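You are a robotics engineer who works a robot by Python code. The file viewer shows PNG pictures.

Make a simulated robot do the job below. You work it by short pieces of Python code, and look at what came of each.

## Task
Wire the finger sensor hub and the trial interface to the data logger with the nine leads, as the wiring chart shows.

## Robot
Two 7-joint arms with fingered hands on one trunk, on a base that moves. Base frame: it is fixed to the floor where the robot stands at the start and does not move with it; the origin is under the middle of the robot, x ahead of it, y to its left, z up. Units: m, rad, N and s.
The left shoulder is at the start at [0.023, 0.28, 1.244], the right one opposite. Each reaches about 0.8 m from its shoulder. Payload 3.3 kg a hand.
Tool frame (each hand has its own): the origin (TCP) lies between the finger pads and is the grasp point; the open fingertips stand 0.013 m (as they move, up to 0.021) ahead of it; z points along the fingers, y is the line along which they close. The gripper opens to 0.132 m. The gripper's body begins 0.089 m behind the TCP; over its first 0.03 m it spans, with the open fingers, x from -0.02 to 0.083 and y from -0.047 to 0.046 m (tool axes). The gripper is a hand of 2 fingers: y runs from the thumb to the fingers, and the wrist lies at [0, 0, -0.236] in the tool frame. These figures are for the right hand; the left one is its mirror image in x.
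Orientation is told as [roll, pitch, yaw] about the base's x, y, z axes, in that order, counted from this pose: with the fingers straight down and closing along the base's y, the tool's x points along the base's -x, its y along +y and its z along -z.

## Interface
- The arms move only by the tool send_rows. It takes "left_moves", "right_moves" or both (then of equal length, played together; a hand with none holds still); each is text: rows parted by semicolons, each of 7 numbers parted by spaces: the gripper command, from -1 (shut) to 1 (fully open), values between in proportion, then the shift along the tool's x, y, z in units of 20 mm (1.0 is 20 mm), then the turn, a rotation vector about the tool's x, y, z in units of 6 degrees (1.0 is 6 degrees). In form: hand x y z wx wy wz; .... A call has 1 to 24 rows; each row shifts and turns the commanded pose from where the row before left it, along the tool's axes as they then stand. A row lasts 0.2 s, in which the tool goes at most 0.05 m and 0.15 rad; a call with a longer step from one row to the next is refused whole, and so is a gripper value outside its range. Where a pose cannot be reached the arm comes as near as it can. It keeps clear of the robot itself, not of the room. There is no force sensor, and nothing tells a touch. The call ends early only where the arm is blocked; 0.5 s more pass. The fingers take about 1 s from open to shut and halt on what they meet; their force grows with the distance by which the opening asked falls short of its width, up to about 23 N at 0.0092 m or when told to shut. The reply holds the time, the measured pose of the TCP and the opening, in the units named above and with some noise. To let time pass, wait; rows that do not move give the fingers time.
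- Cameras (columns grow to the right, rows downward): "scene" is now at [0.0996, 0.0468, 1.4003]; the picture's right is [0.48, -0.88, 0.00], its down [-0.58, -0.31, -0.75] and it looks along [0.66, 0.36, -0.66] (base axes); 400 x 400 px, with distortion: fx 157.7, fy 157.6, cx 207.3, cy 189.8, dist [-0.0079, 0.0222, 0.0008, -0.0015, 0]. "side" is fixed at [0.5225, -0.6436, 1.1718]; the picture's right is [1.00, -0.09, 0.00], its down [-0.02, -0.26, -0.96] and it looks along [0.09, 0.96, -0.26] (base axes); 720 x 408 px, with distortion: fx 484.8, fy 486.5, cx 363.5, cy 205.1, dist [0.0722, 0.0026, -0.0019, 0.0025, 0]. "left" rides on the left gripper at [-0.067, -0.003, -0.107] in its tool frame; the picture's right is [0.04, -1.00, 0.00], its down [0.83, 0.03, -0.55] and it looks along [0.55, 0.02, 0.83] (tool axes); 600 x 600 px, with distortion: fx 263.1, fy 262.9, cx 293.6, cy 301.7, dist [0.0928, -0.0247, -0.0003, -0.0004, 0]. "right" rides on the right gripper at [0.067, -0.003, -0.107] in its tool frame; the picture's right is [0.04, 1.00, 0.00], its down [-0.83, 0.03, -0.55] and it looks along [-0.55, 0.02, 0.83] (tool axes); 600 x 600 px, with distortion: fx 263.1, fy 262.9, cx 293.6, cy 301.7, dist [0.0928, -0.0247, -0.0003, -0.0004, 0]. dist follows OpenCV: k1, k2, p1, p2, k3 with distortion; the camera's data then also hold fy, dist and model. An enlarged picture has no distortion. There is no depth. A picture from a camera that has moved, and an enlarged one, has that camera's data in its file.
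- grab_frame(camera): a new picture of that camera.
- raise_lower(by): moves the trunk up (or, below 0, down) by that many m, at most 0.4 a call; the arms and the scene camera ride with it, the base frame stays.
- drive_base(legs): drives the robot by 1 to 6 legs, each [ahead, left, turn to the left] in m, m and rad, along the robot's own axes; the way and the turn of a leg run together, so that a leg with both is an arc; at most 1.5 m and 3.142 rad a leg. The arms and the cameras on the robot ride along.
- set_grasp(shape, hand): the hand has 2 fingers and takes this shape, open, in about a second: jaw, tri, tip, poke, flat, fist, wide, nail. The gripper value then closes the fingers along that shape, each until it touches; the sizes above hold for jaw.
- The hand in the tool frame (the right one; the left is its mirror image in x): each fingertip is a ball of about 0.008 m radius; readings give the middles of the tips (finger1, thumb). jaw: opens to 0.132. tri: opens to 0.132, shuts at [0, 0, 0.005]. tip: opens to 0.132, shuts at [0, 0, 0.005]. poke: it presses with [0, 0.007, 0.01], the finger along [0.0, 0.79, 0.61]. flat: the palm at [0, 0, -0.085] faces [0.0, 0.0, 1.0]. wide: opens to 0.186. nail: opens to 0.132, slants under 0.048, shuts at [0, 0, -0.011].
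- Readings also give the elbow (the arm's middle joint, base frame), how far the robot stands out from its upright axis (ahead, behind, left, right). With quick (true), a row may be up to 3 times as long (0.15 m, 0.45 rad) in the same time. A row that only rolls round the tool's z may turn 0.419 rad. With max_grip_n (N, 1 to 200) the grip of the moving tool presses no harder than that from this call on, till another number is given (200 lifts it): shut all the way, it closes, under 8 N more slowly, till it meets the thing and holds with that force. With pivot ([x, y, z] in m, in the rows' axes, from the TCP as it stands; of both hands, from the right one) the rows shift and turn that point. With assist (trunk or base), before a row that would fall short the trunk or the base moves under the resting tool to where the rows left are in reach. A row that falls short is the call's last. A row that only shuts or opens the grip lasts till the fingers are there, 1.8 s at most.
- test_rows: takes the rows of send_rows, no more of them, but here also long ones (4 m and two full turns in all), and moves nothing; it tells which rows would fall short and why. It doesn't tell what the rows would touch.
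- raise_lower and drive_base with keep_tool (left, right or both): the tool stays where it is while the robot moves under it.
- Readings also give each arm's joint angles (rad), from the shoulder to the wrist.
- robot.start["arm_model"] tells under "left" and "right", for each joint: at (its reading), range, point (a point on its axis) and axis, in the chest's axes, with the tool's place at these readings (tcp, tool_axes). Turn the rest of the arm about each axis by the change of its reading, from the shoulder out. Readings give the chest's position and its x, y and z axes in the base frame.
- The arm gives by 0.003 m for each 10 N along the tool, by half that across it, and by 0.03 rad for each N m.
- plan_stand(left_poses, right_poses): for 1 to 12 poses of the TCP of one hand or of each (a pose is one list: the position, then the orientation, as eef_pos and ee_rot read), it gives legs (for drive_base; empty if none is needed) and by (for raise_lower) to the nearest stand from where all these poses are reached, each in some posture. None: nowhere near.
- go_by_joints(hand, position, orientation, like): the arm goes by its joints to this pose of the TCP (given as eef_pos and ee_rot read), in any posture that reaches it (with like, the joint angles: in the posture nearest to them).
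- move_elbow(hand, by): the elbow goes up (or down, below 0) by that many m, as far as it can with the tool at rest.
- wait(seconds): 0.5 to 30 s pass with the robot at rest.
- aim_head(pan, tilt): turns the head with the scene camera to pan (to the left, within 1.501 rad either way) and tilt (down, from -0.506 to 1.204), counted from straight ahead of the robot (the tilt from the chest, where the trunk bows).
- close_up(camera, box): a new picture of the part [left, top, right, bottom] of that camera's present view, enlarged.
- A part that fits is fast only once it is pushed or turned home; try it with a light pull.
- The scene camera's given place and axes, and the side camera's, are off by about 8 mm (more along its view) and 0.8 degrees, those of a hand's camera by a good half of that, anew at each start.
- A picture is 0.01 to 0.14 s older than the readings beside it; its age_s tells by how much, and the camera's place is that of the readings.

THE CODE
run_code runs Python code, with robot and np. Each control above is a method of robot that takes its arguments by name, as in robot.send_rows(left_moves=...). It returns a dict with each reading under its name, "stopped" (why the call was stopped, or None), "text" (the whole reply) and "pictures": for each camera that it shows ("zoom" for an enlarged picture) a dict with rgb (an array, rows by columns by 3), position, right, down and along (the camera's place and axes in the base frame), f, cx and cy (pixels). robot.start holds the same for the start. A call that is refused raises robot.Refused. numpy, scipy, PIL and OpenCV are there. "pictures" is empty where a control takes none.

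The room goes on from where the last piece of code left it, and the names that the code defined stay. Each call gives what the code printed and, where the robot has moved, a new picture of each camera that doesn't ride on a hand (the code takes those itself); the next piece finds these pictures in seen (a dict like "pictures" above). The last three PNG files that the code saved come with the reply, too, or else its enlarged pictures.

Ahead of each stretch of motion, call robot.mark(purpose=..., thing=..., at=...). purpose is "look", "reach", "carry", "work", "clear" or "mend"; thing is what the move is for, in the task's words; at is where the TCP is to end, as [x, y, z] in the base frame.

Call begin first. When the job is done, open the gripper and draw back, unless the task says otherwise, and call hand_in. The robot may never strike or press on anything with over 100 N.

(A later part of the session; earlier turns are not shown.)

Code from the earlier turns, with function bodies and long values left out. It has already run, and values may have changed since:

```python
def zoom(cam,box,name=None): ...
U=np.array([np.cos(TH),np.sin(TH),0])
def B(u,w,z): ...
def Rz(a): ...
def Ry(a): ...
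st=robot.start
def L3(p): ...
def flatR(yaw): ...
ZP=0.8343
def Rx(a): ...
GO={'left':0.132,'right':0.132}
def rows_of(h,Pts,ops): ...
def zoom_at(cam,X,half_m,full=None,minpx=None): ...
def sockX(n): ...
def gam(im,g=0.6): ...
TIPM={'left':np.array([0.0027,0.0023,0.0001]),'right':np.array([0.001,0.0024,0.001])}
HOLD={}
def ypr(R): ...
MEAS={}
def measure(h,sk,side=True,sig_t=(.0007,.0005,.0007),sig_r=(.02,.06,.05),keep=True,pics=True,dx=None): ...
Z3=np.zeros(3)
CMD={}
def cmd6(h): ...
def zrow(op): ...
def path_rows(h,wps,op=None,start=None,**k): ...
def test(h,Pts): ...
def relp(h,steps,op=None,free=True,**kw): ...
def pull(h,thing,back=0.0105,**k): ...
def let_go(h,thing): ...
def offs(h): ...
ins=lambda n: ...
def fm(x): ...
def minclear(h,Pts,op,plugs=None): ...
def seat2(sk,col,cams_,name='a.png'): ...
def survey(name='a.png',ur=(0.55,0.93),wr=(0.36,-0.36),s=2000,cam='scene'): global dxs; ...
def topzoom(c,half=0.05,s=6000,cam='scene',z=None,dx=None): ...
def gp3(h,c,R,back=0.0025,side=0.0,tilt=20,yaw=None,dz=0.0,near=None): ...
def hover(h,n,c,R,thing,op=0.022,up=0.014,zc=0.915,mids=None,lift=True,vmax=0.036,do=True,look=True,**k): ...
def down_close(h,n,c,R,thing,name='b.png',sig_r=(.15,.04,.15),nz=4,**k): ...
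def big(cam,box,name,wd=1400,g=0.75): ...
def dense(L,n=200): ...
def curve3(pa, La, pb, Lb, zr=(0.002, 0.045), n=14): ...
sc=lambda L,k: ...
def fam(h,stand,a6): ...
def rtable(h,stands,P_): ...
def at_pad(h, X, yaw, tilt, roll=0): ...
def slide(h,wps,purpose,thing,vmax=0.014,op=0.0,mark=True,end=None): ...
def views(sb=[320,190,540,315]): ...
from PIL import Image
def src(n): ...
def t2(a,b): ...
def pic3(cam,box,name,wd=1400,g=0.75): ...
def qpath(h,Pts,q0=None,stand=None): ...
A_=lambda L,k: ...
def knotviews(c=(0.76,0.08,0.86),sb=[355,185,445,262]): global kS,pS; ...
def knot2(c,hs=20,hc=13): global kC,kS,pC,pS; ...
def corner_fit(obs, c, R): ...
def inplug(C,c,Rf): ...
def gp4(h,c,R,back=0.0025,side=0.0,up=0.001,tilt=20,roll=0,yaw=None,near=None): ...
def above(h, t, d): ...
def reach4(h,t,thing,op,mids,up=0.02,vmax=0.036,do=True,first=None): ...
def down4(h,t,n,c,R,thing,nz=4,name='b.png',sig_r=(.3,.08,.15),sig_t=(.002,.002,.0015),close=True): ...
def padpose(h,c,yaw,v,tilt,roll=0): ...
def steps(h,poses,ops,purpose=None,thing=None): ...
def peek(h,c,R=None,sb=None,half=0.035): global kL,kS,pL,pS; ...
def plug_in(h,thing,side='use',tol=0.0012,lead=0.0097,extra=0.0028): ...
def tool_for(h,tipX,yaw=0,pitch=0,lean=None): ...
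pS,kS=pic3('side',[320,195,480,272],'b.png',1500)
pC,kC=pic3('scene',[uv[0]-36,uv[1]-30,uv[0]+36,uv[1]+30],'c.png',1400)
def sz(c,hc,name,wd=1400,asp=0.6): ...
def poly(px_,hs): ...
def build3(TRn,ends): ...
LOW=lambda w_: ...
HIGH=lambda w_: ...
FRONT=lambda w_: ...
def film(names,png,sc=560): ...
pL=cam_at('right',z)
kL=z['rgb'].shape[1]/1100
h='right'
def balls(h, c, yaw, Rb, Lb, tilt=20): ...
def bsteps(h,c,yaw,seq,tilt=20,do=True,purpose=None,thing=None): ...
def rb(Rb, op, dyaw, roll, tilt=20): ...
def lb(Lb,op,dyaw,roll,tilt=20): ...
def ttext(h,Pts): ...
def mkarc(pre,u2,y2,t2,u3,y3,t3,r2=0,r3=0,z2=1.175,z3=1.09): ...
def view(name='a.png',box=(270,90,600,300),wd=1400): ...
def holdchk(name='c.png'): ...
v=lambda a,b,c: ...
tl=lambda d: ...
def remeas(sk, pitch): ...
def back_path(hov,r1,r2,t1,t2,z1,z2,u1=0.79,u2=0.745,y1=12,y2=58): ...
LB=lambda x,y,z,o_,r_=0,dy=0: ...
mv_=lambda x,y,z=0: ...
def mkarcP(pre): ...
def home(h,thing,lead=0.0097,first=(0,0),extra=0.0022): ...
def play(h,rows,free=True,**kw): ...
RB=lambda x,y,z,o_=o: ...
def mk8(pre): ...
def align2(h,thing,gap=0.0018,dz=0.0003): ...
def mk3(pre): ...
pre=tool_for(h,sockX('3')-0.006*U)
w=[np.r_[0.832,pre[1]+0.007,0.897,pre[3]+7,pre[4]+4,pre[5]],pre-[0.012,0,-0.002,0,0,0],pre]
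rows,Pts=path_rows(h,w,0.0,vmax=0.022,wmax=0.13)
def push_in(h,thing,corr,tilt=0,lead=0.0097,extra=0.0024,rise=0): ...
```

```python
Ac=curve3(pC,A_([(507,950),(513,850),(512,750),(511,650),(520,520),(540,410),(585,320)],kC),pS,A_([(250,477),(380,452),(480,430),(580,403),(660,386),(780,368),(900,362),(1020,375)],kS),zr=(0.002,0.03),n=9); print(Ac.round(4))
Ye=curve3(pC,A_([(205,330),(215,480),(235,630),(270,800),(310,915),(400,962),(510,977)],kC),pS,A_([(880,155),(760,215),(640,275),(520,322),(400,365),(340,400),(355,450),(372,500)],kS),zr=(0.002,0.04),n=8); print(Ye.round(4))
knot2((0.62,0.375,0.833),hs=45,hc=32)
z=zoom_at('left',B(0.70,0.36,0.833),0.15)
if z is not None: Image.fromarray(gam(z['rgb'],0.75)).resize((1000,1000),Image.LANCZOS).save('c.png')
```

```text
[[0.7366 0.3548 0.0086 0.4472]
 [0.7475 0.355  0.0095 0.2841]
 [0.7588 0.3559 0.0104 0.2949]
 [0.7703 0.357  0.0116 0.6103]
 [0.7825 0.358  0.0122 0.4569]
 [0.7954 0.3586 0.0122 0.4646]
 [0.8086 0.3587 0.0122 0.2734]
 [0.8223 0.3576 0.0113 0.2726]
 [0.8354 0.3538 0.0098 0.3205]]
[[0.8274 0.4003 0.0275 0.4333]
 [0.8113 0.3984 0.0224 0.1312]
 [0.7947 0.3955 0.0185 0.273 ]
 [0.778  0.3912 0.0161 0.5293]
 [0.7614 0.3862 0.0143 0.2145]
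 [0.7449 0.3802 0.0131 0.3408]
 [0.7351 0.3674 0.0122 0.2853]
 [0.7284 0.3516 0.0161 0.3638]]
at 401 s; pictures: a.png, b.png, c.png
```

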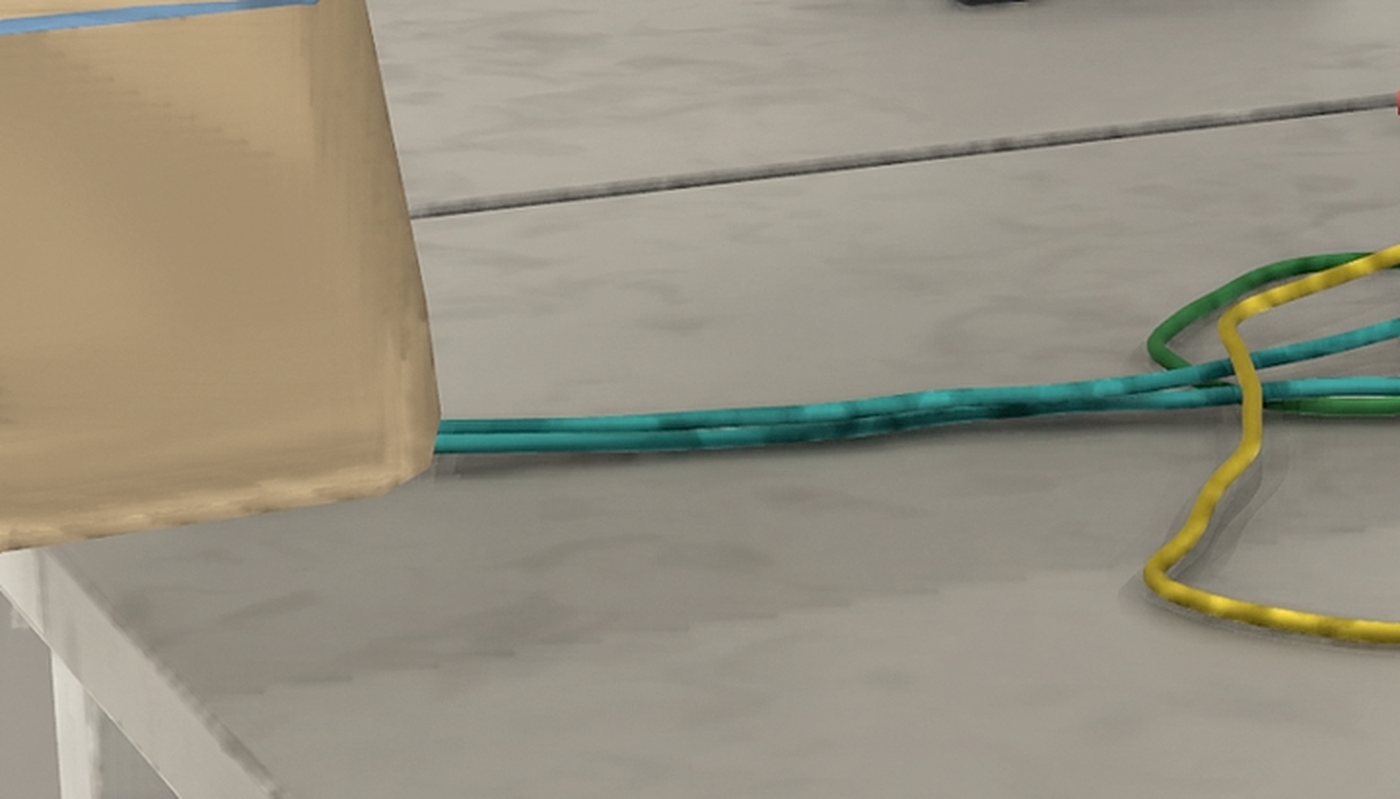

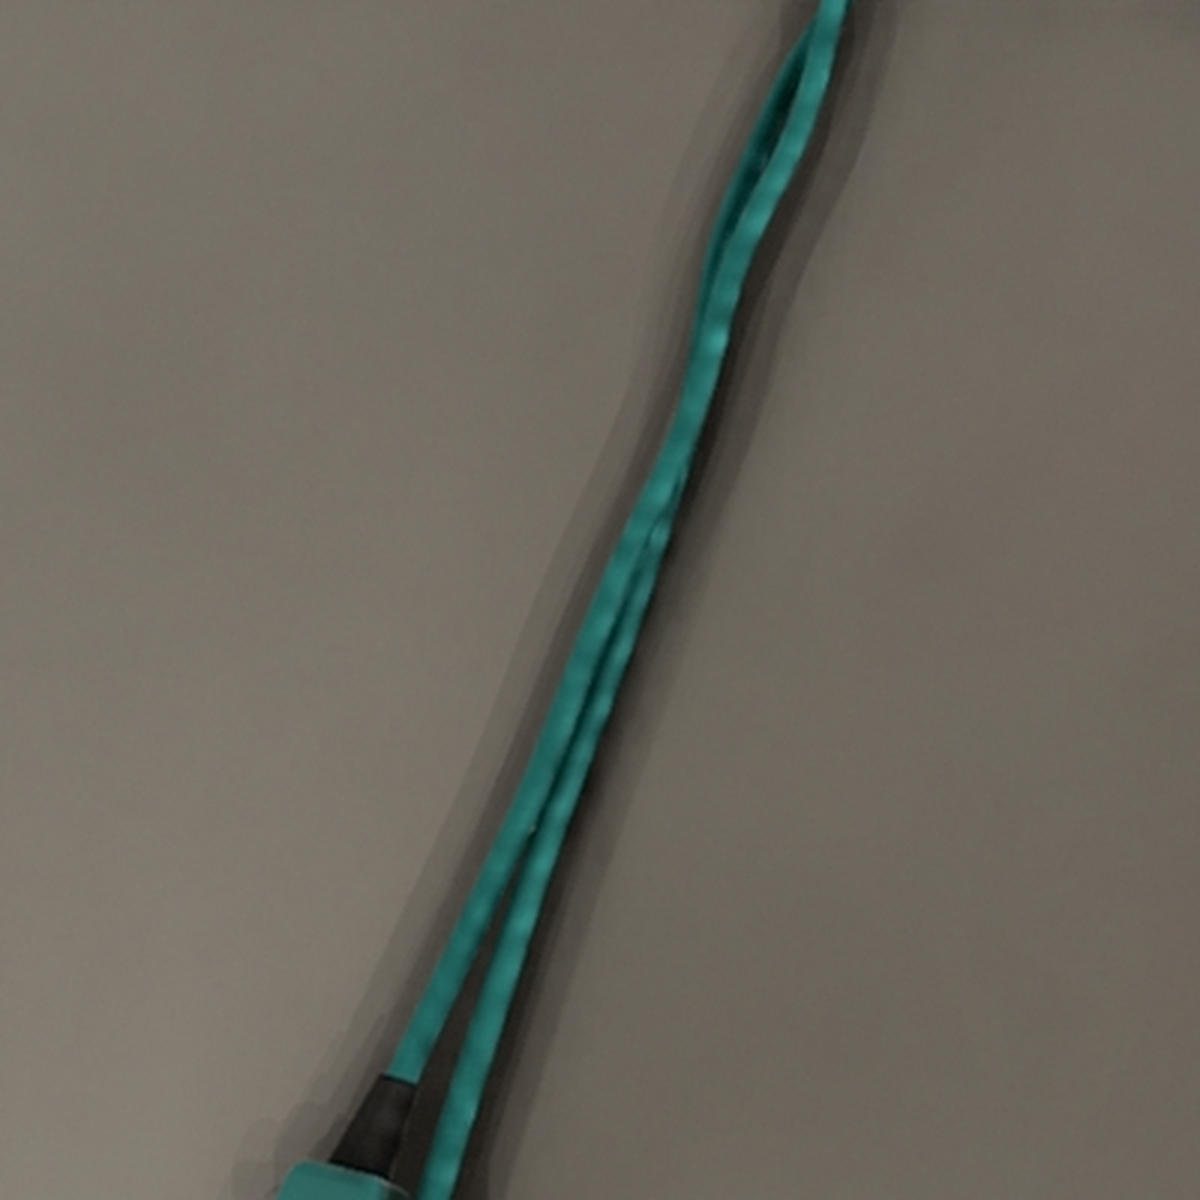

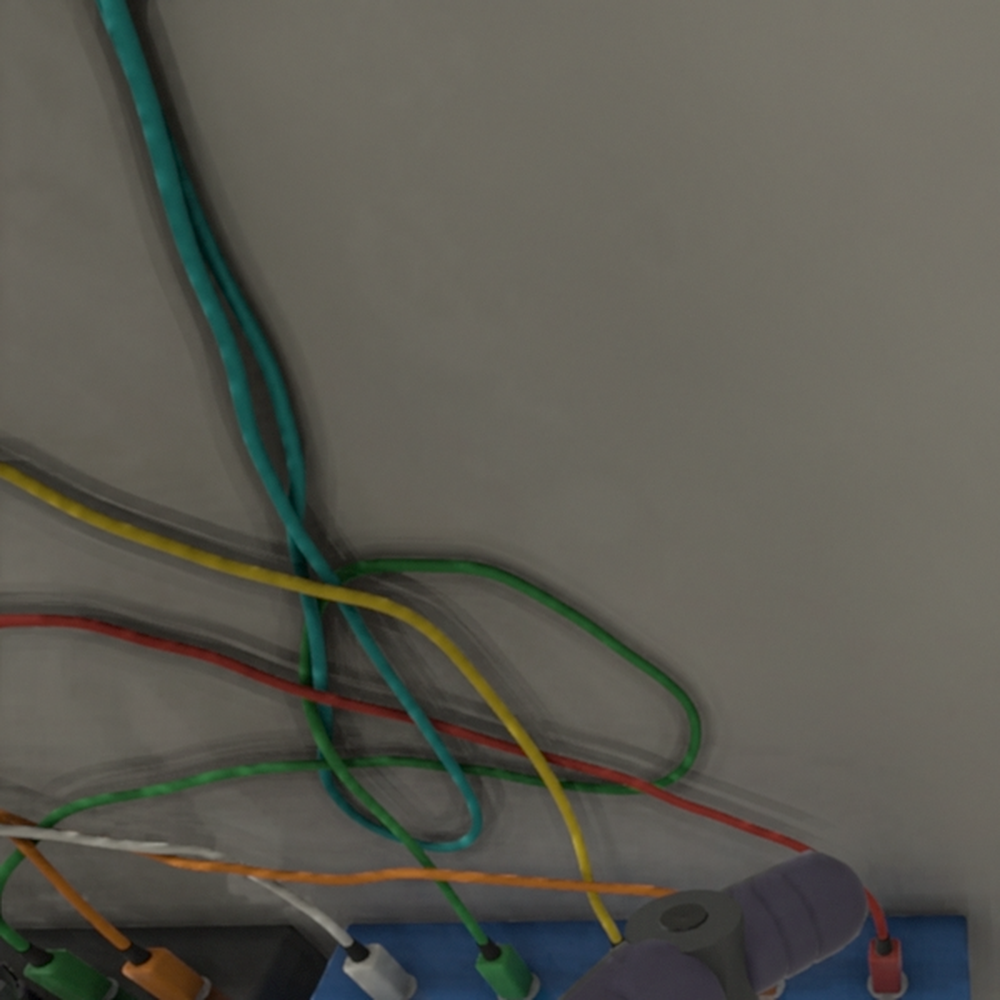

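```python
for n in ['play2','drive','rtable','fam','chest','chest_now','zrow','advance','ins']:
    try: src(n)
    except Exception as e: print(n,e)
print({k:v for k,v in st.items() if not k.startswith(('left','right')) and k not in('pictures','text')})
print(GO,cmd6('left'),cmd6('right'))
```

```text
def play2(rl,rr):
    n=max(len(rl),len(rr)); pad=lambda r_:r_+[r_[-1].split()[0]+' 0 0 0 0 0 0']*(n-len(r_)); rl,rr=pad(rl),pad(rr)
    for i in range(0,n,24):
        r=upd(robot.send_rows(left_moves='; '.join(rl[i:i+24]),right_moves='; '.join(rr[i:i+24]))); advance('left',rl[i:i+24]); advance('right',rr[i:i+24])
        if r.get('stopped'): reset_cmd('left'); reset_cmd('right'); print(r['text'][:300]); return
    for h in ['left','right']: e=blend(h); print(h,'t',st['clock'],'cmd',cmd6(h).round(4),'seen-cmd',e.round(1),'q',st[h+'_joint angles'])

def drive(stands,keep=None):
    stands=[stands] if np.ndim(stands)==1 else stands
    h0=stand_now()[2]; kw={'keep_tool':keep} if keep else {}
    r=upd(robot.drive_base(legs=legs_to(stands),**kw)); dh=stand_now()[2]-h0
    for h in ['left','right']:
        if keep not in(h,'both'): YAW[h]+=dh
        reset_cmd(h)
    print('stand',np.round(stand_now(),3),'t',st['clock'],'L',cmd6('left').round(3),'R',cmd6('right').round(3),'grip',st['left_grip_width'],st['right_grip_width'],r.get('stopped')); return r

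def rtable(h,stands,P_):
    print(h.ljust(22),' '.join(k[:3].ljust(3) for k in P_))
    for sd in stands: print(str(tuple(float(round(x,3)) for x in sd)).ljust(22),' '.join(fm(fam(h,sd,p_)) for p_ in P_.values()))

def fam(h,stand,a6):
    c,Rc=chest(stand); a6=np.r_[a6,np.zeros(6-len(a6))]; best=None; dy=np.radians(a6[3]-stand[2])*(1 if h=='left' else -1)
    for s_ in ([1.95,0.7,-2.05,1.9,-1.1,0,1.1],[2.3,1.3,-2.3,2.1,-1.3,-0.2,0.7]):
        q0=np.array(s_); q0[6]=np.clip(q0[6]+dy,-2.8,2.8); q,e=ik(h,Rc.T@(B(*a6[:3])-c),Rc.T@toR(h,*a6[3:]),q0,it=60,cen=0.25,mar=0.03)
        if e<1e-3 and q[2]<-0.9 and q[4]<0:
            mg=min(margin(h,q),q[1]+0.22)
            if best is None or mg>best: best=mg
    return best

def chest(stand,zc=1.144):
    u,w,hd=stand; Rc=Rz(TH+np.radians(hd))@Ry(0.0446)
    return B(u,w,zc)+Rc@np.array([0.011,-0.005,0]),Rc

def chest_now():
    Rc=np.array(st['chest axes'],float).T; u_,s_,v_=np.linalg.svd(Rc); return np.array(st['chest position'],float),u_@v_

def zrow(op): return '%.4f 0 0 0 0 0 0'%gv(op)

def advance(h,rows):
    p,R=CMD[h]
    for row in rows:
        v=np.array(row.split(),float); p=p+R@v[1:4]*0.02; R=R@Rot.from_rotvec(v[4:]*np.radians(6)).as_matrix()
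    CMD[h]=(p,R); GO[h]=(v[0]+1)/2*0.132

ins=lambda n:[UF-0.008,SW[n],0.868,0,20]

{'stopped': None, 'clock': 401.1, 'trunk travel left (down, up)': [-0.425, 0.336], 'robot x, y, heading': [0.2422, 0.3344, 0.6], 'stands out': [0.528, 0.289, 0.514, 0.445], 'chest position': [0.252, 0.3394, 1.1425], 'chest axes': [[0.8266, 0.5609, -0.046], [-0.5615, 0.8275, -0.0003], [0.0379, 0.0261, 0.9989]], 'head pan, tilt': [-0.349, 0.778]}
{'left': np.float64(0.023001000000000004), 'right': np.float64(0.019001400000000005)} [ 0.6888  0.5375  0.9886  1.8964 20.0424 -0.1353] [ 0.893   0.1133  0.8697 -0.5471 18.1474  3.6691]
at 401 s; pictures: none, as the robot has not moved
```

```python
P_={'MOT':ins('MOTOR'),'5':ins('5'),'a':[0.66,0.12,0.835,90,22],'b':[0.58,-0.05,0.835,90,22],'c':[0.66,0.0,0.835,90,22],'d':[0.58,-0.15,0.835,90,22],'e':[0.66,0.12,0.835,150,22],'f':[0.58,-0.05,0.835,150,22],'g':[0.58,-0.05,0.835,30,22],'h':[0.66,0.12,0.835,30,22],'m':[0.75,-0.25,0.93,30,25],'n':[0.72,-0.1,0.93,50,25]}
rtable('right',[(0.35,0.219,12.2),(0.34,0.05,0),(0.34,-0.05,0),(0.34,-0.05,12),(0.34,-0.12,12),(0.34,-0.12,0),(0.30,-0.05,0),(0.30,-0.12,8)],P_)
hL='left'
lift=[np.r_[0.76,0.356,0.836,3,15,0],np.r_[0.79,0.365,0.95,3,22,0],np.r_[0.82,0.38,1.08,3,35,0],np.r_[0.84,0.39,1.2,3,48,0],np.r_[0.845,0.39,1.33,3,60,0],np.r_[0.75,0.40,1.34,-10,50,0],np.r_[0.66,0.40,1.34,-20,40,0]]
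rows,Pts=path_rows(hL,lift,0.0,vmax=0.04); print(len(rows),ttext(hL,Pts)[:250]); qpath(hL,Pts[::2])
```

```text
right                  MOT 5   a   b   c   d   e   f   g   h   m   n  
(0.35, 0.219, 12.2)    27  25  11   .   5   8  37   3   .   .   .   8 
(0.34, 0.05, 0.0)      29   .  16   9  45   .  -15  41   .  -13  25  29 
(0.34, -0.05, 0.0)     29   .   .  33  23   9   .  21  -15   .  31  41 
(0.34, -0.05, 12.0)    23   .   4  12  44   .   .  44   .   .   3  19 
(0.34, -0.12, 12.0)    24   .   .  23  21   .   .  21   .   .  11  39 
(0.34, -0.12, 0.0)     29   .   .  10  -2  25   .  -4   .   .  35  27 
(0.3, -0.05, 0.0)      29   .   .  38  22  25   .  18  -3   .  33  41 
(0.3, -0.12, 8.0)      27   .   .  26  15  23   .  13  -15   .  31  40 
25 left hand would fall short: row 24 (row 24: joint 1, 5 at its end (1 is at the shoulder); short by 0.007 m and 0.017 rad; the last pose is in reach with the trunk moved by 0.05 m; with assist the robot looks for a place from which the rows are in rea
[ 0.689  0.537  0.989  1.896 20.042 -0.135] e 0.0 q [ 2.34  0.71 -1.94  2.19 -1.25  0.18  1.3 ] m 0.22 elbow [0.47 0.7  1.29]
[ 0.7    0.498  0.943  2.133 18.268 -0.106] e 0.0 q [ 2.2   0.55 -1.95  2.15 -1.2   0.07  1.41] m 0.27 elbow [0.51 0.67 1.28]
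[ 0.716  0.441  0.89   2.473 16.388 -0.065] e 0.0 q [ 2.04  0.32 -1.96  2.01 -1.15 -0.02  1.5 ] m 0.31 elbow [0.56 0.61 1.25]
[ 0.74   0.379  0.847  2.856 15.171 -0.018] e 0.0 q [ 1.9   0.08 -1.95  1.76 -1.15 -0.05  1.51] m 0.32 elbow [0.6  0.55 1.21]
[ 0.775  0.359  0.877  3.    17.325  0.   ] e 0.0 q [ 1.95 -0.   -1.93  1.58 -1.16  0.03  1.44] m 0.31 elbow [0.6  0.53 1.23]
[ 0.791  0.365  0.955  3.    22.352  0.   ] e 0.0 q [ 2.14  0.03 -1.92  1.62 -1.16  0.12  1.45] m 0.3 elbow [0.58 0.53 1.28]
[ 0.81   0.374  1.031  3.    29.761  0.   ] e 0.0 q [ 2.3   0.07 -1.89  1.63 -1.17  0.16  1.43] m 0.29 elbow [0.55 0.53 1.32]
[ 0.826  0.383  1.108  3.    38.038  0.   ] e 0.0 q [ 2.43  0.1  -1.86  1.6  -1.19  0.16  1.39] m 0.27 elbow [0.52 0.54 1.35]
[ 0.839  0.39   1.186  3.    46.584  0.   ] e 0.0 q [ 2.54  0.12 -1.83  1.52 -1.22  0.14  1.31] m 0.25 elbow [0.5  0.54 1.37]
[ 0.843  0.39   1.265  3.    54.373  0.   ] e 0.0 q [ 2.63  0.11 -1.79  1.39 -1.25  0.14  1.21] m 0.22 elbow [0.47 0.53 1.39]
[ 0.832  0.392  1.335  1.11  58.623  0.   ] e 0.0 q [ 2.72  0.1  -1.77  1.25 -1.27  0.21  1.07] m 0.19 elbow [0.45 0.52 1.4 ]
[ 0.753  0.4    1.34  -9.609 50.341  0.   ] e 0.0 q [ 2.85  0.28 -1.74  1.38 -1.3   0.5   0.95] m 0.12 elbow [0.41 0.57 1.41]
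[  0.674   0.4     1.34  -18.604  41.576   0.   ] e 9.7 q [ 2.94  0.34 -1.71  1.39 -1.44  0.78  0.76] m 0.03 elbow [0.38 0.58 1.42]
at 401 s; pictures: scene, side
```

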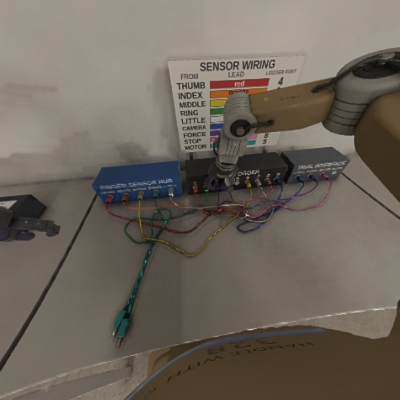

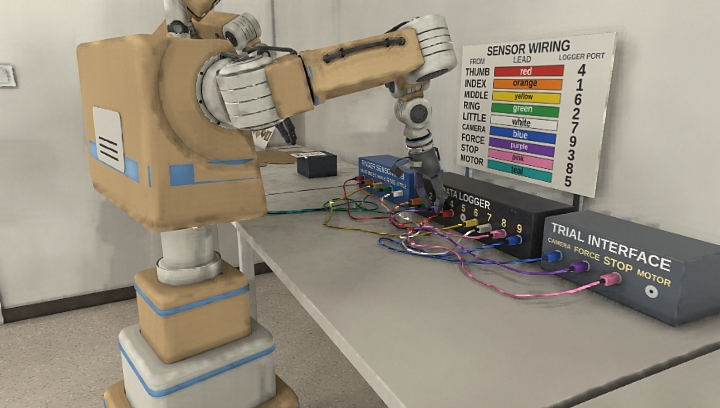

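```python
G=(0.35,0.219,12.2)
for hh,yaws,ws in (('right',(45,90,135,180,225),(0.05,0.12,0.2,0.28,0.35,0.42)),('left',(45,0,-45,-90,-135),(0.12,0.2,0.28,0.35,0.42,0.55))):
    print(hh,'w=',ws)
    for y_ in yaws:
        for u_ in (0.56,0.62,0.68,0.76):
            print('  yaw',y_,'u',u_,' '.join(fm(fam(hh,G,[u_,w_,0.835,y_,22])) for w_ in ws))
```

```text
right w= (0.05, 0.12, 0.2, 0.28, 0.35, 0.42)
  yaw 45 u 0.56  .   .   .   .   .   . 
  yaw 45 u 0.62  .   .   6  -2   .   . 
  yaw 45 u 0.68  .   .  22  15  -4   . 
  yaw 45 u 0.76 22  31  36  29   6   . 
  yaw 90 u 0.56  .   .   .  17   0   . 
  yaw 90 u 0.62  .   .  15  33  12  -10 
  yaw 90 u 0.68 13  19  35  42  19  -6 
  yaw 90 u 0.76 37  40  43  44  19  -14 
  yaw 135 u 0.56  .   .  23  27   5   . 
  yaw 135 u 0.62 15  24  44  33   9   . 
  yaw 135 u 0.68 32  38  42  33   7   . 
  yaw 135 u 0.76 30  35  39  22  -10   . 
  yaw 180 u 0.56 10  27  30   4   .   . 
  yaw 180 u 0.62 30  36  32   4   .   . 
  yaw 180 u 0.68 28  33  28  -4   .   . 
  yaw 180 u 0.76 25  29   8   .   .   . 
  yaw 225 u 0.56 16  22  -2   .   .   . 
  yaw 225 u 0.62 29  25  -1   .   .   . 
  yaw 225 u 0.68 27  23  -6   .   .   . 
  yaw 225 u 0.76 20   9   .   .   .   . 
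left w= (0.12, 0.2, 0.28, 0.35, 0.42, 0.55)
  yaw 45 u 0.56  .   .   .   .   .   . 
  yaw 45 u 0.62  .   .   .  -13   8  11 
  yaw 45 u 0.68  .   .   .  -7  14  20 
  yaw 45 u 0.76  .   .   .  -9  14  21 
  yaw 0 u 0.56  .   .   .   .   .   . 
  yaw 0 u 0.62  .   .  -13   8   4   . 
  yaw 0 u 0.68  .   .  -3  20  30  28 
  yaw 0 u 0.76  .   .   1  24  32  33 
  yaw -45 u 0.56  .  -14   8   .   .   . 
  yaw -45 u 0.62  .  -1  26  16  11  23 
  yaw -45 u 0.68  .   4  32  41  37  38 
  yaw -45 u 0.76  .   2  28  42  42  40 
  yaw -90 u 0.56 -12  14  24  14  12  28 
  yaw -90 u 0.62 -10  17  45  40  39  31 
  yaw -90 u 0.68 -14  14  40  44  41  33 
  yaw -90 u 0.76  .  -3  24  42  40  33 
  yaw -135 u 0.56  .   6  33  41  36  23 
  yaw -135 u 0.62  .   1  27  40  36  25 
  yaw -135 u 0.68  .  -13  14  34  34  26 
  yaw -135 u 0.76  .   .   .   1  14   .
at 401 s; pictures: none, as the robot has not moved
```

```python
for rl in (0,10):
    for t_ in (10,20,30):
        print('roll',rl,'tilt',t_,' '.join(fm(fam('right',G,[0.758,0.356,0.836,y_,t_,rl])) for y_ in (0,10,20,30,40)),'|',' '.join(fm(fam('right',G,[0.758,0.356,0.836,y_,t_,-rl])) for y_ in (145,155,165,180)))
a=cmd6('right')
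for y_,t_,rl in [(20,20,10),(28,25,8),(15,25,10)]:
    w=[a+[-0.009,0,0.028,0,1,0],np.r_[0.80,0.24,0.93,y_*0.6,t_,rl],np.r_[0.758,0.345,0.88,y_,t_,rl],np.r_[0.758,0.354,0.836,y_,t_,rl]]
    rows,Pts=path_rows('right',w,0.012,vmax=0.04); print(y_,t_,rl,ttext('right',Pts)[:220].replace('\n',' '))
qpath('right',Pts[-3:])
```

```text
roll 0 tilt 10  .   .   .   .   .  |  .   .   .   . 
roll 0 tilt 20  .   .  -15  -8  -2  |  .   .   .   . 
roll 0 tilt 30  .   .  -13  -3   7  | -15   .   .   . 
roll 10 tilt 10 -7  -4  -1   0   0  | -3  -6  -12   . 
roll 10 tilt 20 -8  -1   6  11  15  |  4  -5  -14   . 
roll 10 tilt 30 -14  -3   8  17  25  |  8  -5  -14   . 
20 20 10 every row is in reach right fingertips at the last pose, as now bent (base frame): [[0.557, 0.627, 0.834], [0.581, 0.603, 0.829]]
28 25 8 every row is in reach right fingertips at the last pose, as now bent (base frame): [[0.556, 0.626, 0.833], [0.583, 0.605, 0.83]]
15 25 10 every row is in reach right fingertips at the last pose, as now bent (base frame): [[0.559, 0.628, 0.834], [0.581, 0.602, 0.829]]
[ 0.758  0.343  0.884 14.97  25.    10.   ] e 0.0 q [ 1.88 -0.15 -1.83  1.59 -1.15 -0.19  1.66] m 0.25 elbow [0.69 0.07 1.21]
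[ 0.758  0.353  0.849 15.    25.    10.   ] e 0.0 q [ 1.76 -0.18 -1.82  1.5  -1.15 -0.28  1.59] m 0.22 elbow [0.69 0.08 1.18]
[ 0.758  0.354  0.836 15.    25.    10.   ] e 0.0 q [ 1.7  -0.18 -1.81  1.48 -1.16 -0.33  1.55] m 0.22 elbow [0.69 0.08 1.16]
at 401 s; pictures: scene, side
```

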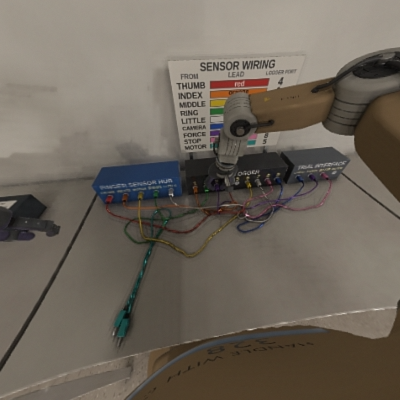

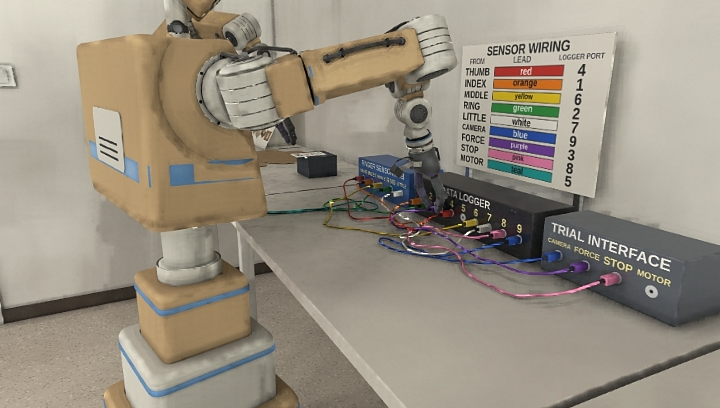

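```python
h='right'; q0=np.array([1.7,-0.18,-1.81,1.48,-1.16,-0.33,1.55]); st0=np.r_[0.758,0.354,0.836,18,24,10]
lift=[np.r_[0.775,0.36,0.93,22,28,10],np.r_[0.81,0.37,1.08,30,42,10],np.r_[0.835,0.375,1.23,38,58,8],np.r_[0.84,0.375,1.385,45,72,5],
      np.r_[0.74,0.33,1.39,95,66,0],np.r_[0.64,0.28,1.36,140,58,0],np.r_[0.635,0.265,1.30,145,54,0],np.r_[0.635,0.10,1.07,148,36,0],np.r_[0.64,-0.06,0.87,150,22,0],np.r_[0.64,-0.07,0.84,150,20,0]]
rows,Pts=path_rows(h,lift,0.0,start=st0,vmax=0.04); print(len(rows)); qpath(h,Pts[::2],q0=q0)
full=np.vstack([cmd6(h),[0.80,0.24,0.93,10,24,10],Pts]); print(ttext(h,full)[:300])
```

```text
44
[ 0.758  0.354  0.836 18.    24.    10.   ] e 0.0 q [ 1.69 -0.15 -1.79  1.48 -1.15 -0.31  1.47] m 0.25 elbow [0.7  0.08 1.16]
[ 0.768  0.358  0.896 20.464 26.191 10.   ] e 0.0 q [ 1.87 -0.14 -1.78  1.52 -1.14 -0.18  1.48] m 0.27 elbow [0.69 0.07 1.21]
[ 0.785  0.363  0.973 24.173 31.21  10.   ] e 0.0 q [ 2.06 -0.09 -1.76  1.55 -1.11 -0.07  1.44] m 0.31 elbow [0.68 0.05 1.26]
[ 0.804  0.368  1.05  28.363 38.901 10.   ] e 0.0 q [ 2.19 -0.03 -1.71  1.56 -1.09 -0.05  1.33] m 0.37 elbow [0.67 0.03 1.3 ]
[ 0.82   0.372  1.127 32.558 46.959  9.691] e 0.0 q [ 2.27  0.04 -1.65  1.53 -1.07 -0.04  1.2 ] m 0.4 elbow [0.66 0.01 1.32]
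[ 0.833  0.375  1.205 36.739 55.454  8.422] e 0.0 q [ 2.33  0.09 -1.57  1.46 -1.05 -0.04  1.04] m 0.41 elbow [ 0.65 -0.01  1.33]
[ 0.837  0.375  1.284 39.865 63.066  7.222] e 0.0 q [ 2.39  0.11 -1.5   1.35 -1.05 -0.03  0.91] m 0.42 elbow [ 0.64 -0.01  1.35]
[ 0.84   0.375  1.363 42.458 70.15   5.902] e 0.0 q [ 2.45  0.09 -1.43  1.17 -1.04 -0.01  0.76] m 0.42 elbow [ 0.62 -0.01  1.36]
[ 0.825  0.368  1.388 55.335 71.127  3.201] e 0.0 q [ 2.43  0.16 -1.36  1.13 -0.99  0.15  0.58] m 0.47 elbow [ 0.63 -0.03  1.36]
[ 0.793  0.354  1.389 70.404 69.323  1.452] e 0.0 q [ 2.41  0.24 -1.33  1.14 -0.96  0.39  0.43] m 0.5 elbow [ 0.64 -0.05  1.35]
[ 0.76   0.339  1.39  85.505 67.33   0.287] e 0.0 q [ 2.42  0.27 -1.36  1.07 -0.92  0.69  0.29] m 0.54 elbow [ 0.64 -0.06  1.35]
[  0.728   0.324   1.39  100.628  65.212   0.   ] e 0.0 q [ 2.45  0.24 -1.49  0.93 -0.84  1.06  0.17] m 0.51 elbow [ 0.63 -0.06  1.36]
[  0.693   0.31    1.385 115.761  63.115   0.   ] e 0.0 q [ 2.46  0.2  -1.62  0.85 -0.64  1.39  0.16] m 0.5 elbow [ 0.63 -0.04  1.36]
[  0.658   0.294   1.374 130.828  60.6     0.   ] e 0.0 q [ 2.42  0.17 -1.66  0.81 -0.34  1.63  0.28] m 0.38 elbow [ 0.64 -0.03  1.35]
[  0.636   0.273   1.333 143.376  55.97    0.   ] e 0.0 q [ 2.37  0.19 -1.68  0.94 -0.13  1.73  0.31] m 0.28 elbow [ 0.65 -0.04  1.34]
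[  0.635   0.246   1.259 145.931  50.951   0.   ] e 0.0 q [ 2.39  0.34 -1.85  1.29 -0.09  1.59  0.18] m 0.42 elbow [ 0.65 -0.08  1.34]
[  0.635   0.201   1.194 146.829  45.805   0.   ] e 0.0 q [ 2.49  0.46 -2.01  1.57 -0.29  1.48 -0.14] m 0.48 elbow [ 0.64 -0.12  1.34]
[  0.635   0.151   1.133 147.401  40.86    0.   ] e 0.0 q [ 2.47  0.58 -1.95  1.77 -0.81  1.33 -0.62] m 0.5 elbow [ 0.64 -0.15  1.33]
[  0.635   0.101   1.071 147.984  36.103   0.   ] e 0.0 q [ 2.35  0.73 -1.85  1.95 -1.11  1.14 -0.85] m 0.35 elbow [ 0.65 -0.19  1.29]
[  0.636   0.05    1.011 148.72   31.727   0.   ] e 0.0 q [ 2.28  0.87 -1.89  2.11 -1.22  0.96 -0.99] m 0.25 elbow [ 0.64 -0.22  1.26]
[  0.638  -0.002   0.952 149.432  27.601   0.   ] e 0.0 q [ 2.22  1.02 -1.97  2.2  -1.3   0.77 -1.16] m 0.17 elbow [ 0.63 -0.25  1.23]
[  0.64   -0.05    0.889 149.955  23.306   0.   ] e 0.0 q [ 2.08  1.15 -2.01  2.23 -1.36  0.54 -1.33] m 0.11 elbow [ 0.62 -0.28  1.19]
[  0.64  -0.07   0.84 150.    20.     0.  ] e 0.0 q [ 1.9   1.21 -1.98  2.23 -1.35  0.34 -1.41] m 0.12 elbow [ 0.61 -0.29  1.17]
every row is in reach
right fingertips at the last pose, as now bent (base frame): [[0.616, 0.16, 0.835], [0.621, 0.193, 0.836]]
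at 401 s; pictures: scene, side
```

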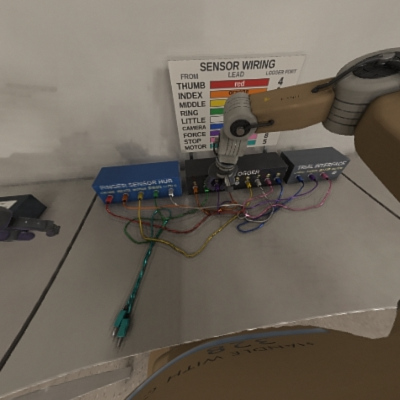

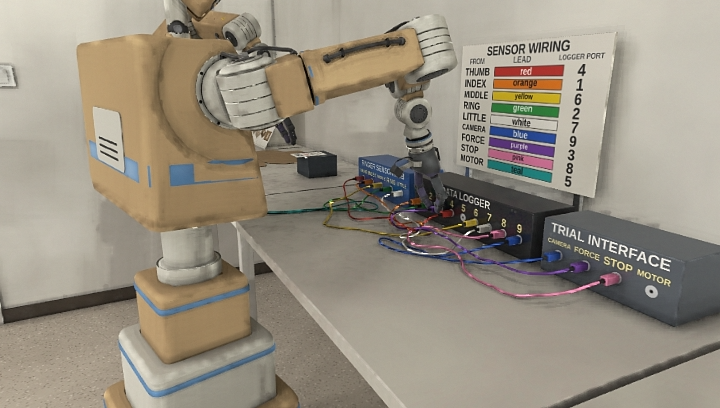

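```python
cT=B(0.761,0.3561,ZP); TL=22; o=0.011
def cb(x,y,z,o_,dy,rl,tilt):
    d=Rz(np.radians(dy))@Ry(-np.radians(tilt))@Rx(np.radians(rl))@np.array([0,1,0.])*(8+o_*500); m_=np.array([x,y,z],float); return (m_-d,m_+d)
hov=balls(h,cT,5,*cb(0,0,24,o,12,6,TL),tilt=TL)[0]; tgt=balls(h,cT,5,*cb(0,0,4,o,12,6,TL),tilt=TL)[0]; a=cmd6(h); print(tgt.round(4))
w=[a+[-0.009,0,0.028,0,1,0],np.r_[0.815,0.22,0.925,8,TL,6],np.r_[hov[0]+0.002,hov[1]-0.012,hov[2]+0.03,hov[3]-1,TL,6],hov]
rows,Pts=path_rows(h,w,o,vmax=0.036); print(len(rows),minclear(h,Pts[1:],0.019))
ops=[0.019,0.019]+list(np.linspace(0.019,o,5))+[o]*30; rows=rows_of(h,Pts,ops)
if test(h,np.vstack([Pts,tgt])):
    robot.mark(purpose='reach',thing='teal lead',at=L3(B(*tgt[:3]))); play(h,rows+[zrow(o)]); peek(h,cT+[0,0,0.004],None,half=0.045)
```

```text
[ 0.761   0.3526  0.8357 17.     22.      6.    ]
11 {'box': 21.9, '2': 17.6, '3': 13.5}
right 12 rows t 404.5 cmd [ 0.7611  0.3526  0.8558 17.0395 22.0419  5.9827] seen-cmd [ 0.3 -0.   0.1] grip 0.0111 q [1.84, -0.23, -1.88, 1.438, -1.141, -0.126, 1.576]
at 404 s; pictures: scene, side, a.png, b.png
```

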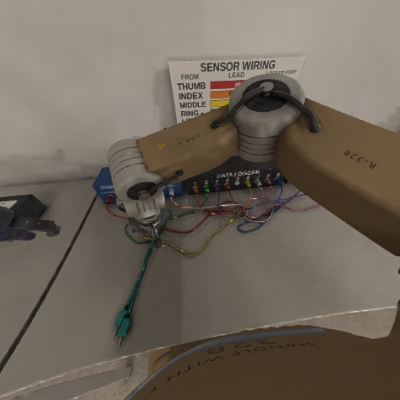

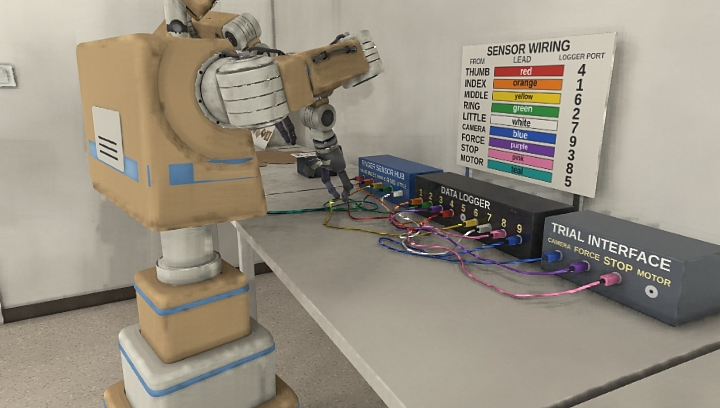

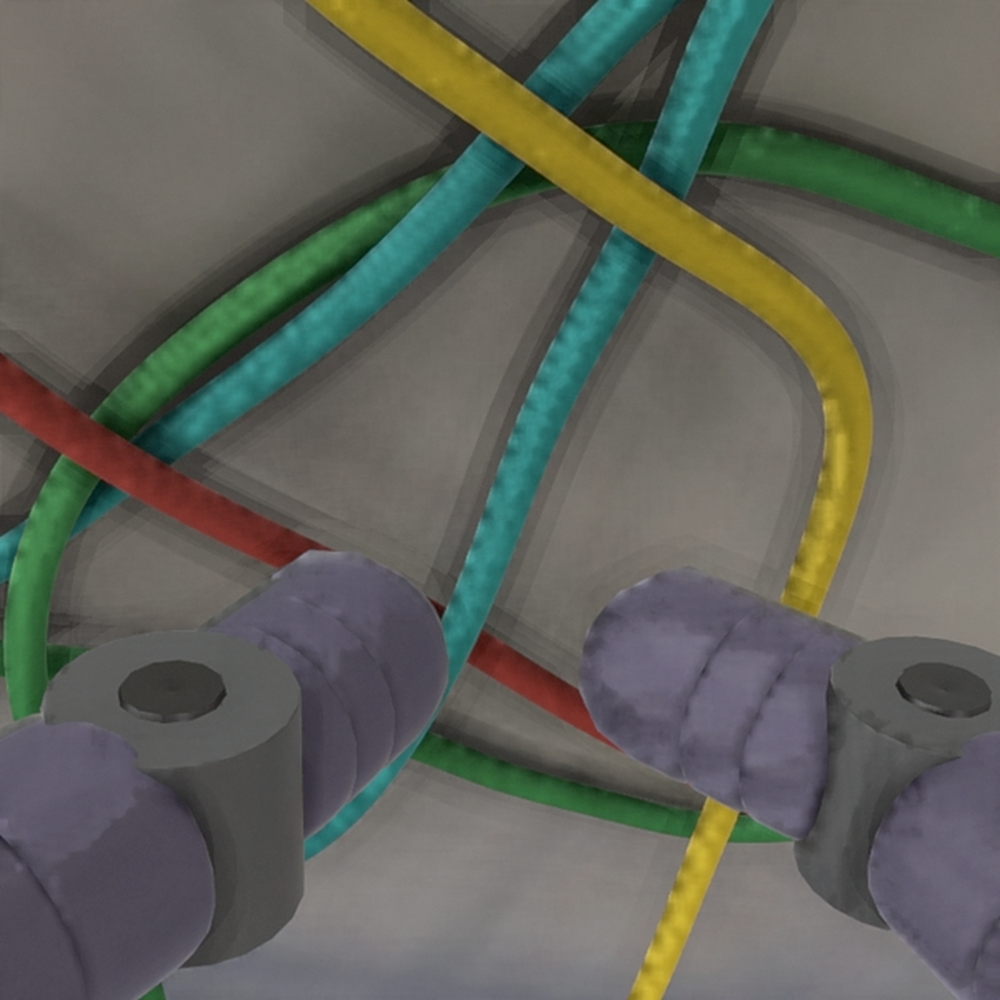

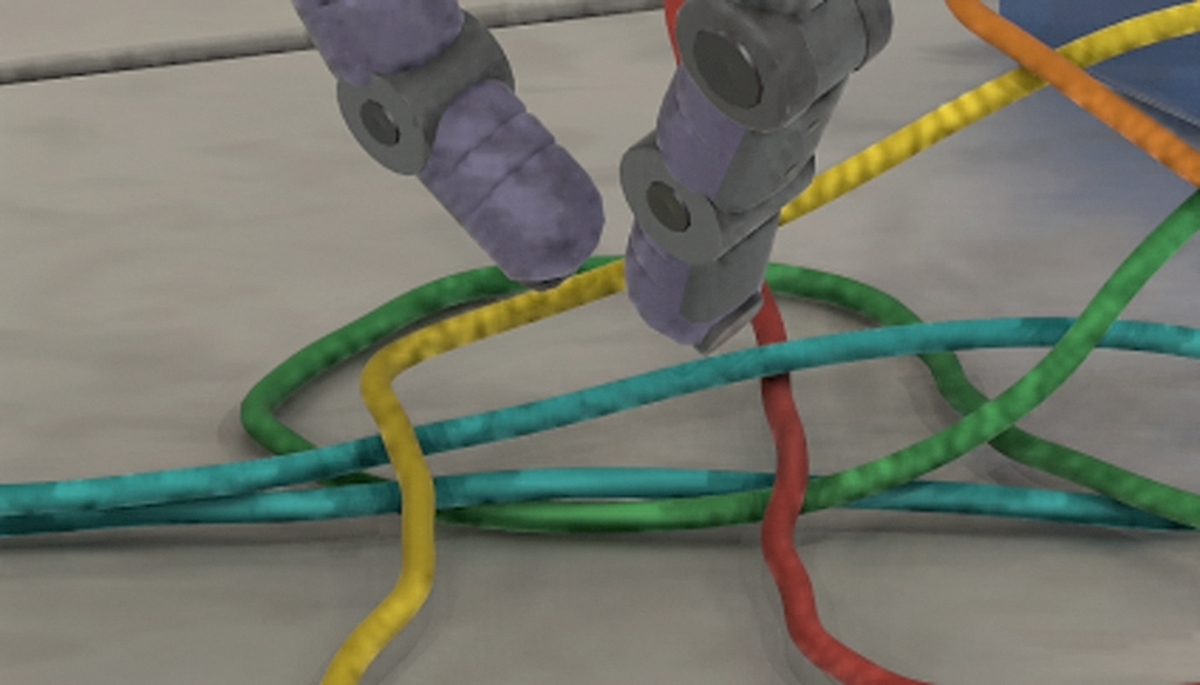

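```python
Rf=flatR(np.radians(5))
Ac=curve3(pL,A_([(622,265),(570,355),(532,435),(505,515),(478,590),(455,650)],kL),pS,A_([(300,465),(440,437),(550,412),(660,385),(770,360),(900,342),(1000,333)],kS),zr=(0.002,0.03),n=8); print(inplug(Ac,cT,Rf))
Rd=curve3(pL,A_([(150,485),(290,555),(430,620),(500,660),(590,712)],kL),pS,A_([(778,545),(788,500),(792,450),(778,395),(772,340),(762,295)],kS),zr=(0.001,0.02),n=6); print(inplug(Rd,cT,Rf))
tp,tR=CMD[h]; print('pad',(Rf.T@(tp+tR@TIPM[h]-cT)*1000).round(1))
```

```text
[[-24.1   2.8   1.5   0.5]
 [-18.9   2.2   1.8   0.4]
 [-13.6   1.5   2.4   0.4]
 [ -7.5   1.3   2.7   0.7]
 [ -1.1   1.6   3.3   0.5]
 [  6.3   2.1   3.6   0.4]
 [ 14.3   2.5   3.9   0.6]
 [ 22.7   2.8   4.5   0.6]]
[[  9.9 -29.3  -0.4   0.6]
 [ 14.9 -20.5  -0.7   0.2]
 [ 20.6 -10.5  -1.9   0.4]
 [ 25.9   0.2  -2.2   0.2]
 [ 31.4  11.4  -1.3   0.3]
 [ 38.5  24.2  -1.    0.1]]
pad [ 0.1 -0.  22. ]
at 404 s; pictures: none, as the robot has not moved
```

```python
seq=[cb(2,1.7,14,o,12,4.5,TL),cb(2,1.7,6,o,12,3,TL),cb(2,1.7,3.1,o,12,3,TL)]
ps=np.array([balls(h,cT,5,*s,tilt=TL)[0] for s in seq])
if test(h,np.vstack([cmd6(h),ps])):
    play(h,rows_of(h,np.vstack([cmd6(h),ps]),[o]*3)+[zrow(o)]+[zrow(0)]*2); peek(h,cT+[0,0,0.003],None,half=0.03)
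```

```text
right 6 rows t 407.1 cmd [ 0.763   0.3544  0.8355 17.0142 22.0588  2.9015] seen-cmd [ 0.7 -0.7  1.6] grip 0.0001 q [1.759, -0.291, -1.854, 1.312, -1.225, -0.171, 1.518]
at 408 s; pictures: scene, side, a.png, b.png
```

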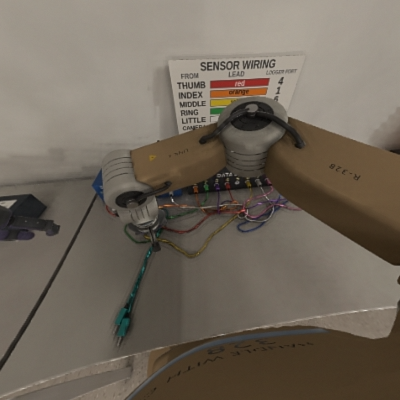

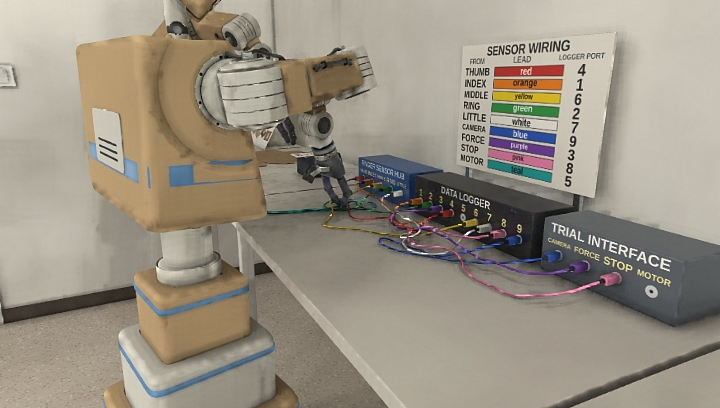

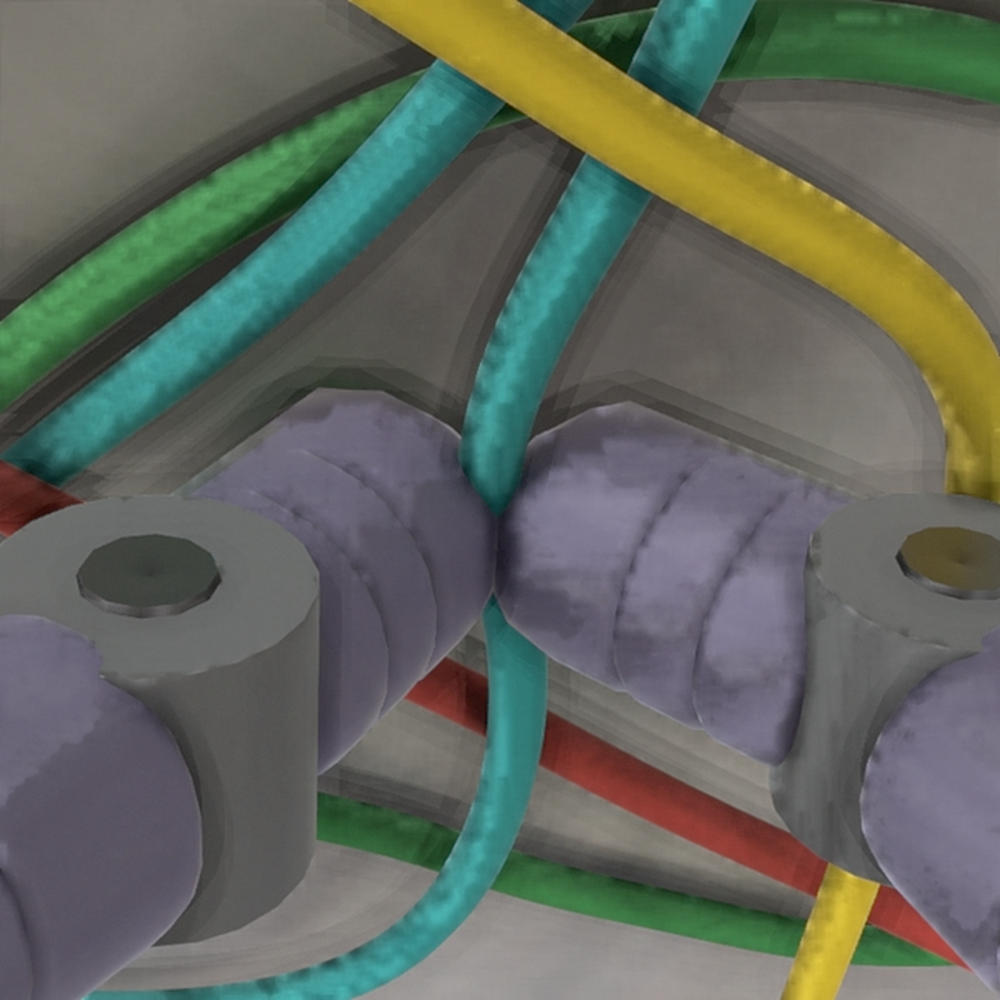

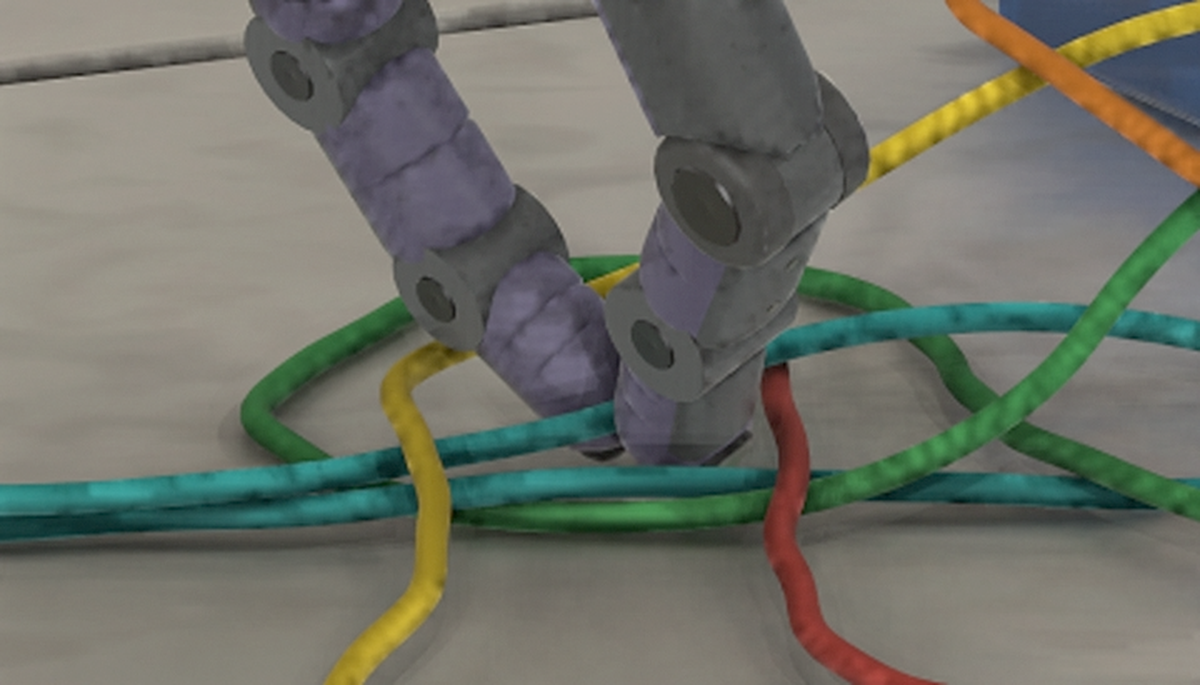

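```python
def lview(name='c.png',c=(0.73,0.36,0.85),half=0.13):
    z=zoom_at('left',B(*c),half)
    if z is not None: Image.fromarray(gam(z['rgb'],0.7)[::-1,::-1]).resize((1000,1000),Image.LANCZOS).save(name)
def tview(box=(262,130,412,240)):
    view('a.png',box); z=zoom(h,[254,260,354,360]); Image.fromarray(gam(z['rgb'],0.7)).save('b.png'); lview()
robot.mark(purpose='carry',thing='teal lead',at=L3(B(0.64,-0.07,0.84)))
slide(h,[np.r_[0.768,0.357,0.885,19,23,7],np.r_[0.79,0.365,0.975,23,29,10]],'carry','teal lead',vmax=0.02,mark=False); tview()
```

```text
right 9 rows t 410.1 cmd [ 0.7899  0.3649  0.9746 23.032  28.9962  9.9563] seen-cmd [-0.3 -0.3 -1.5] grip 0.0001 q [1.99, -0.087, -1.66, 1.48, -1.216, -0.082, 1.372]
at 410 s; pictures: scene, side, a.png, b.png, c.png
```

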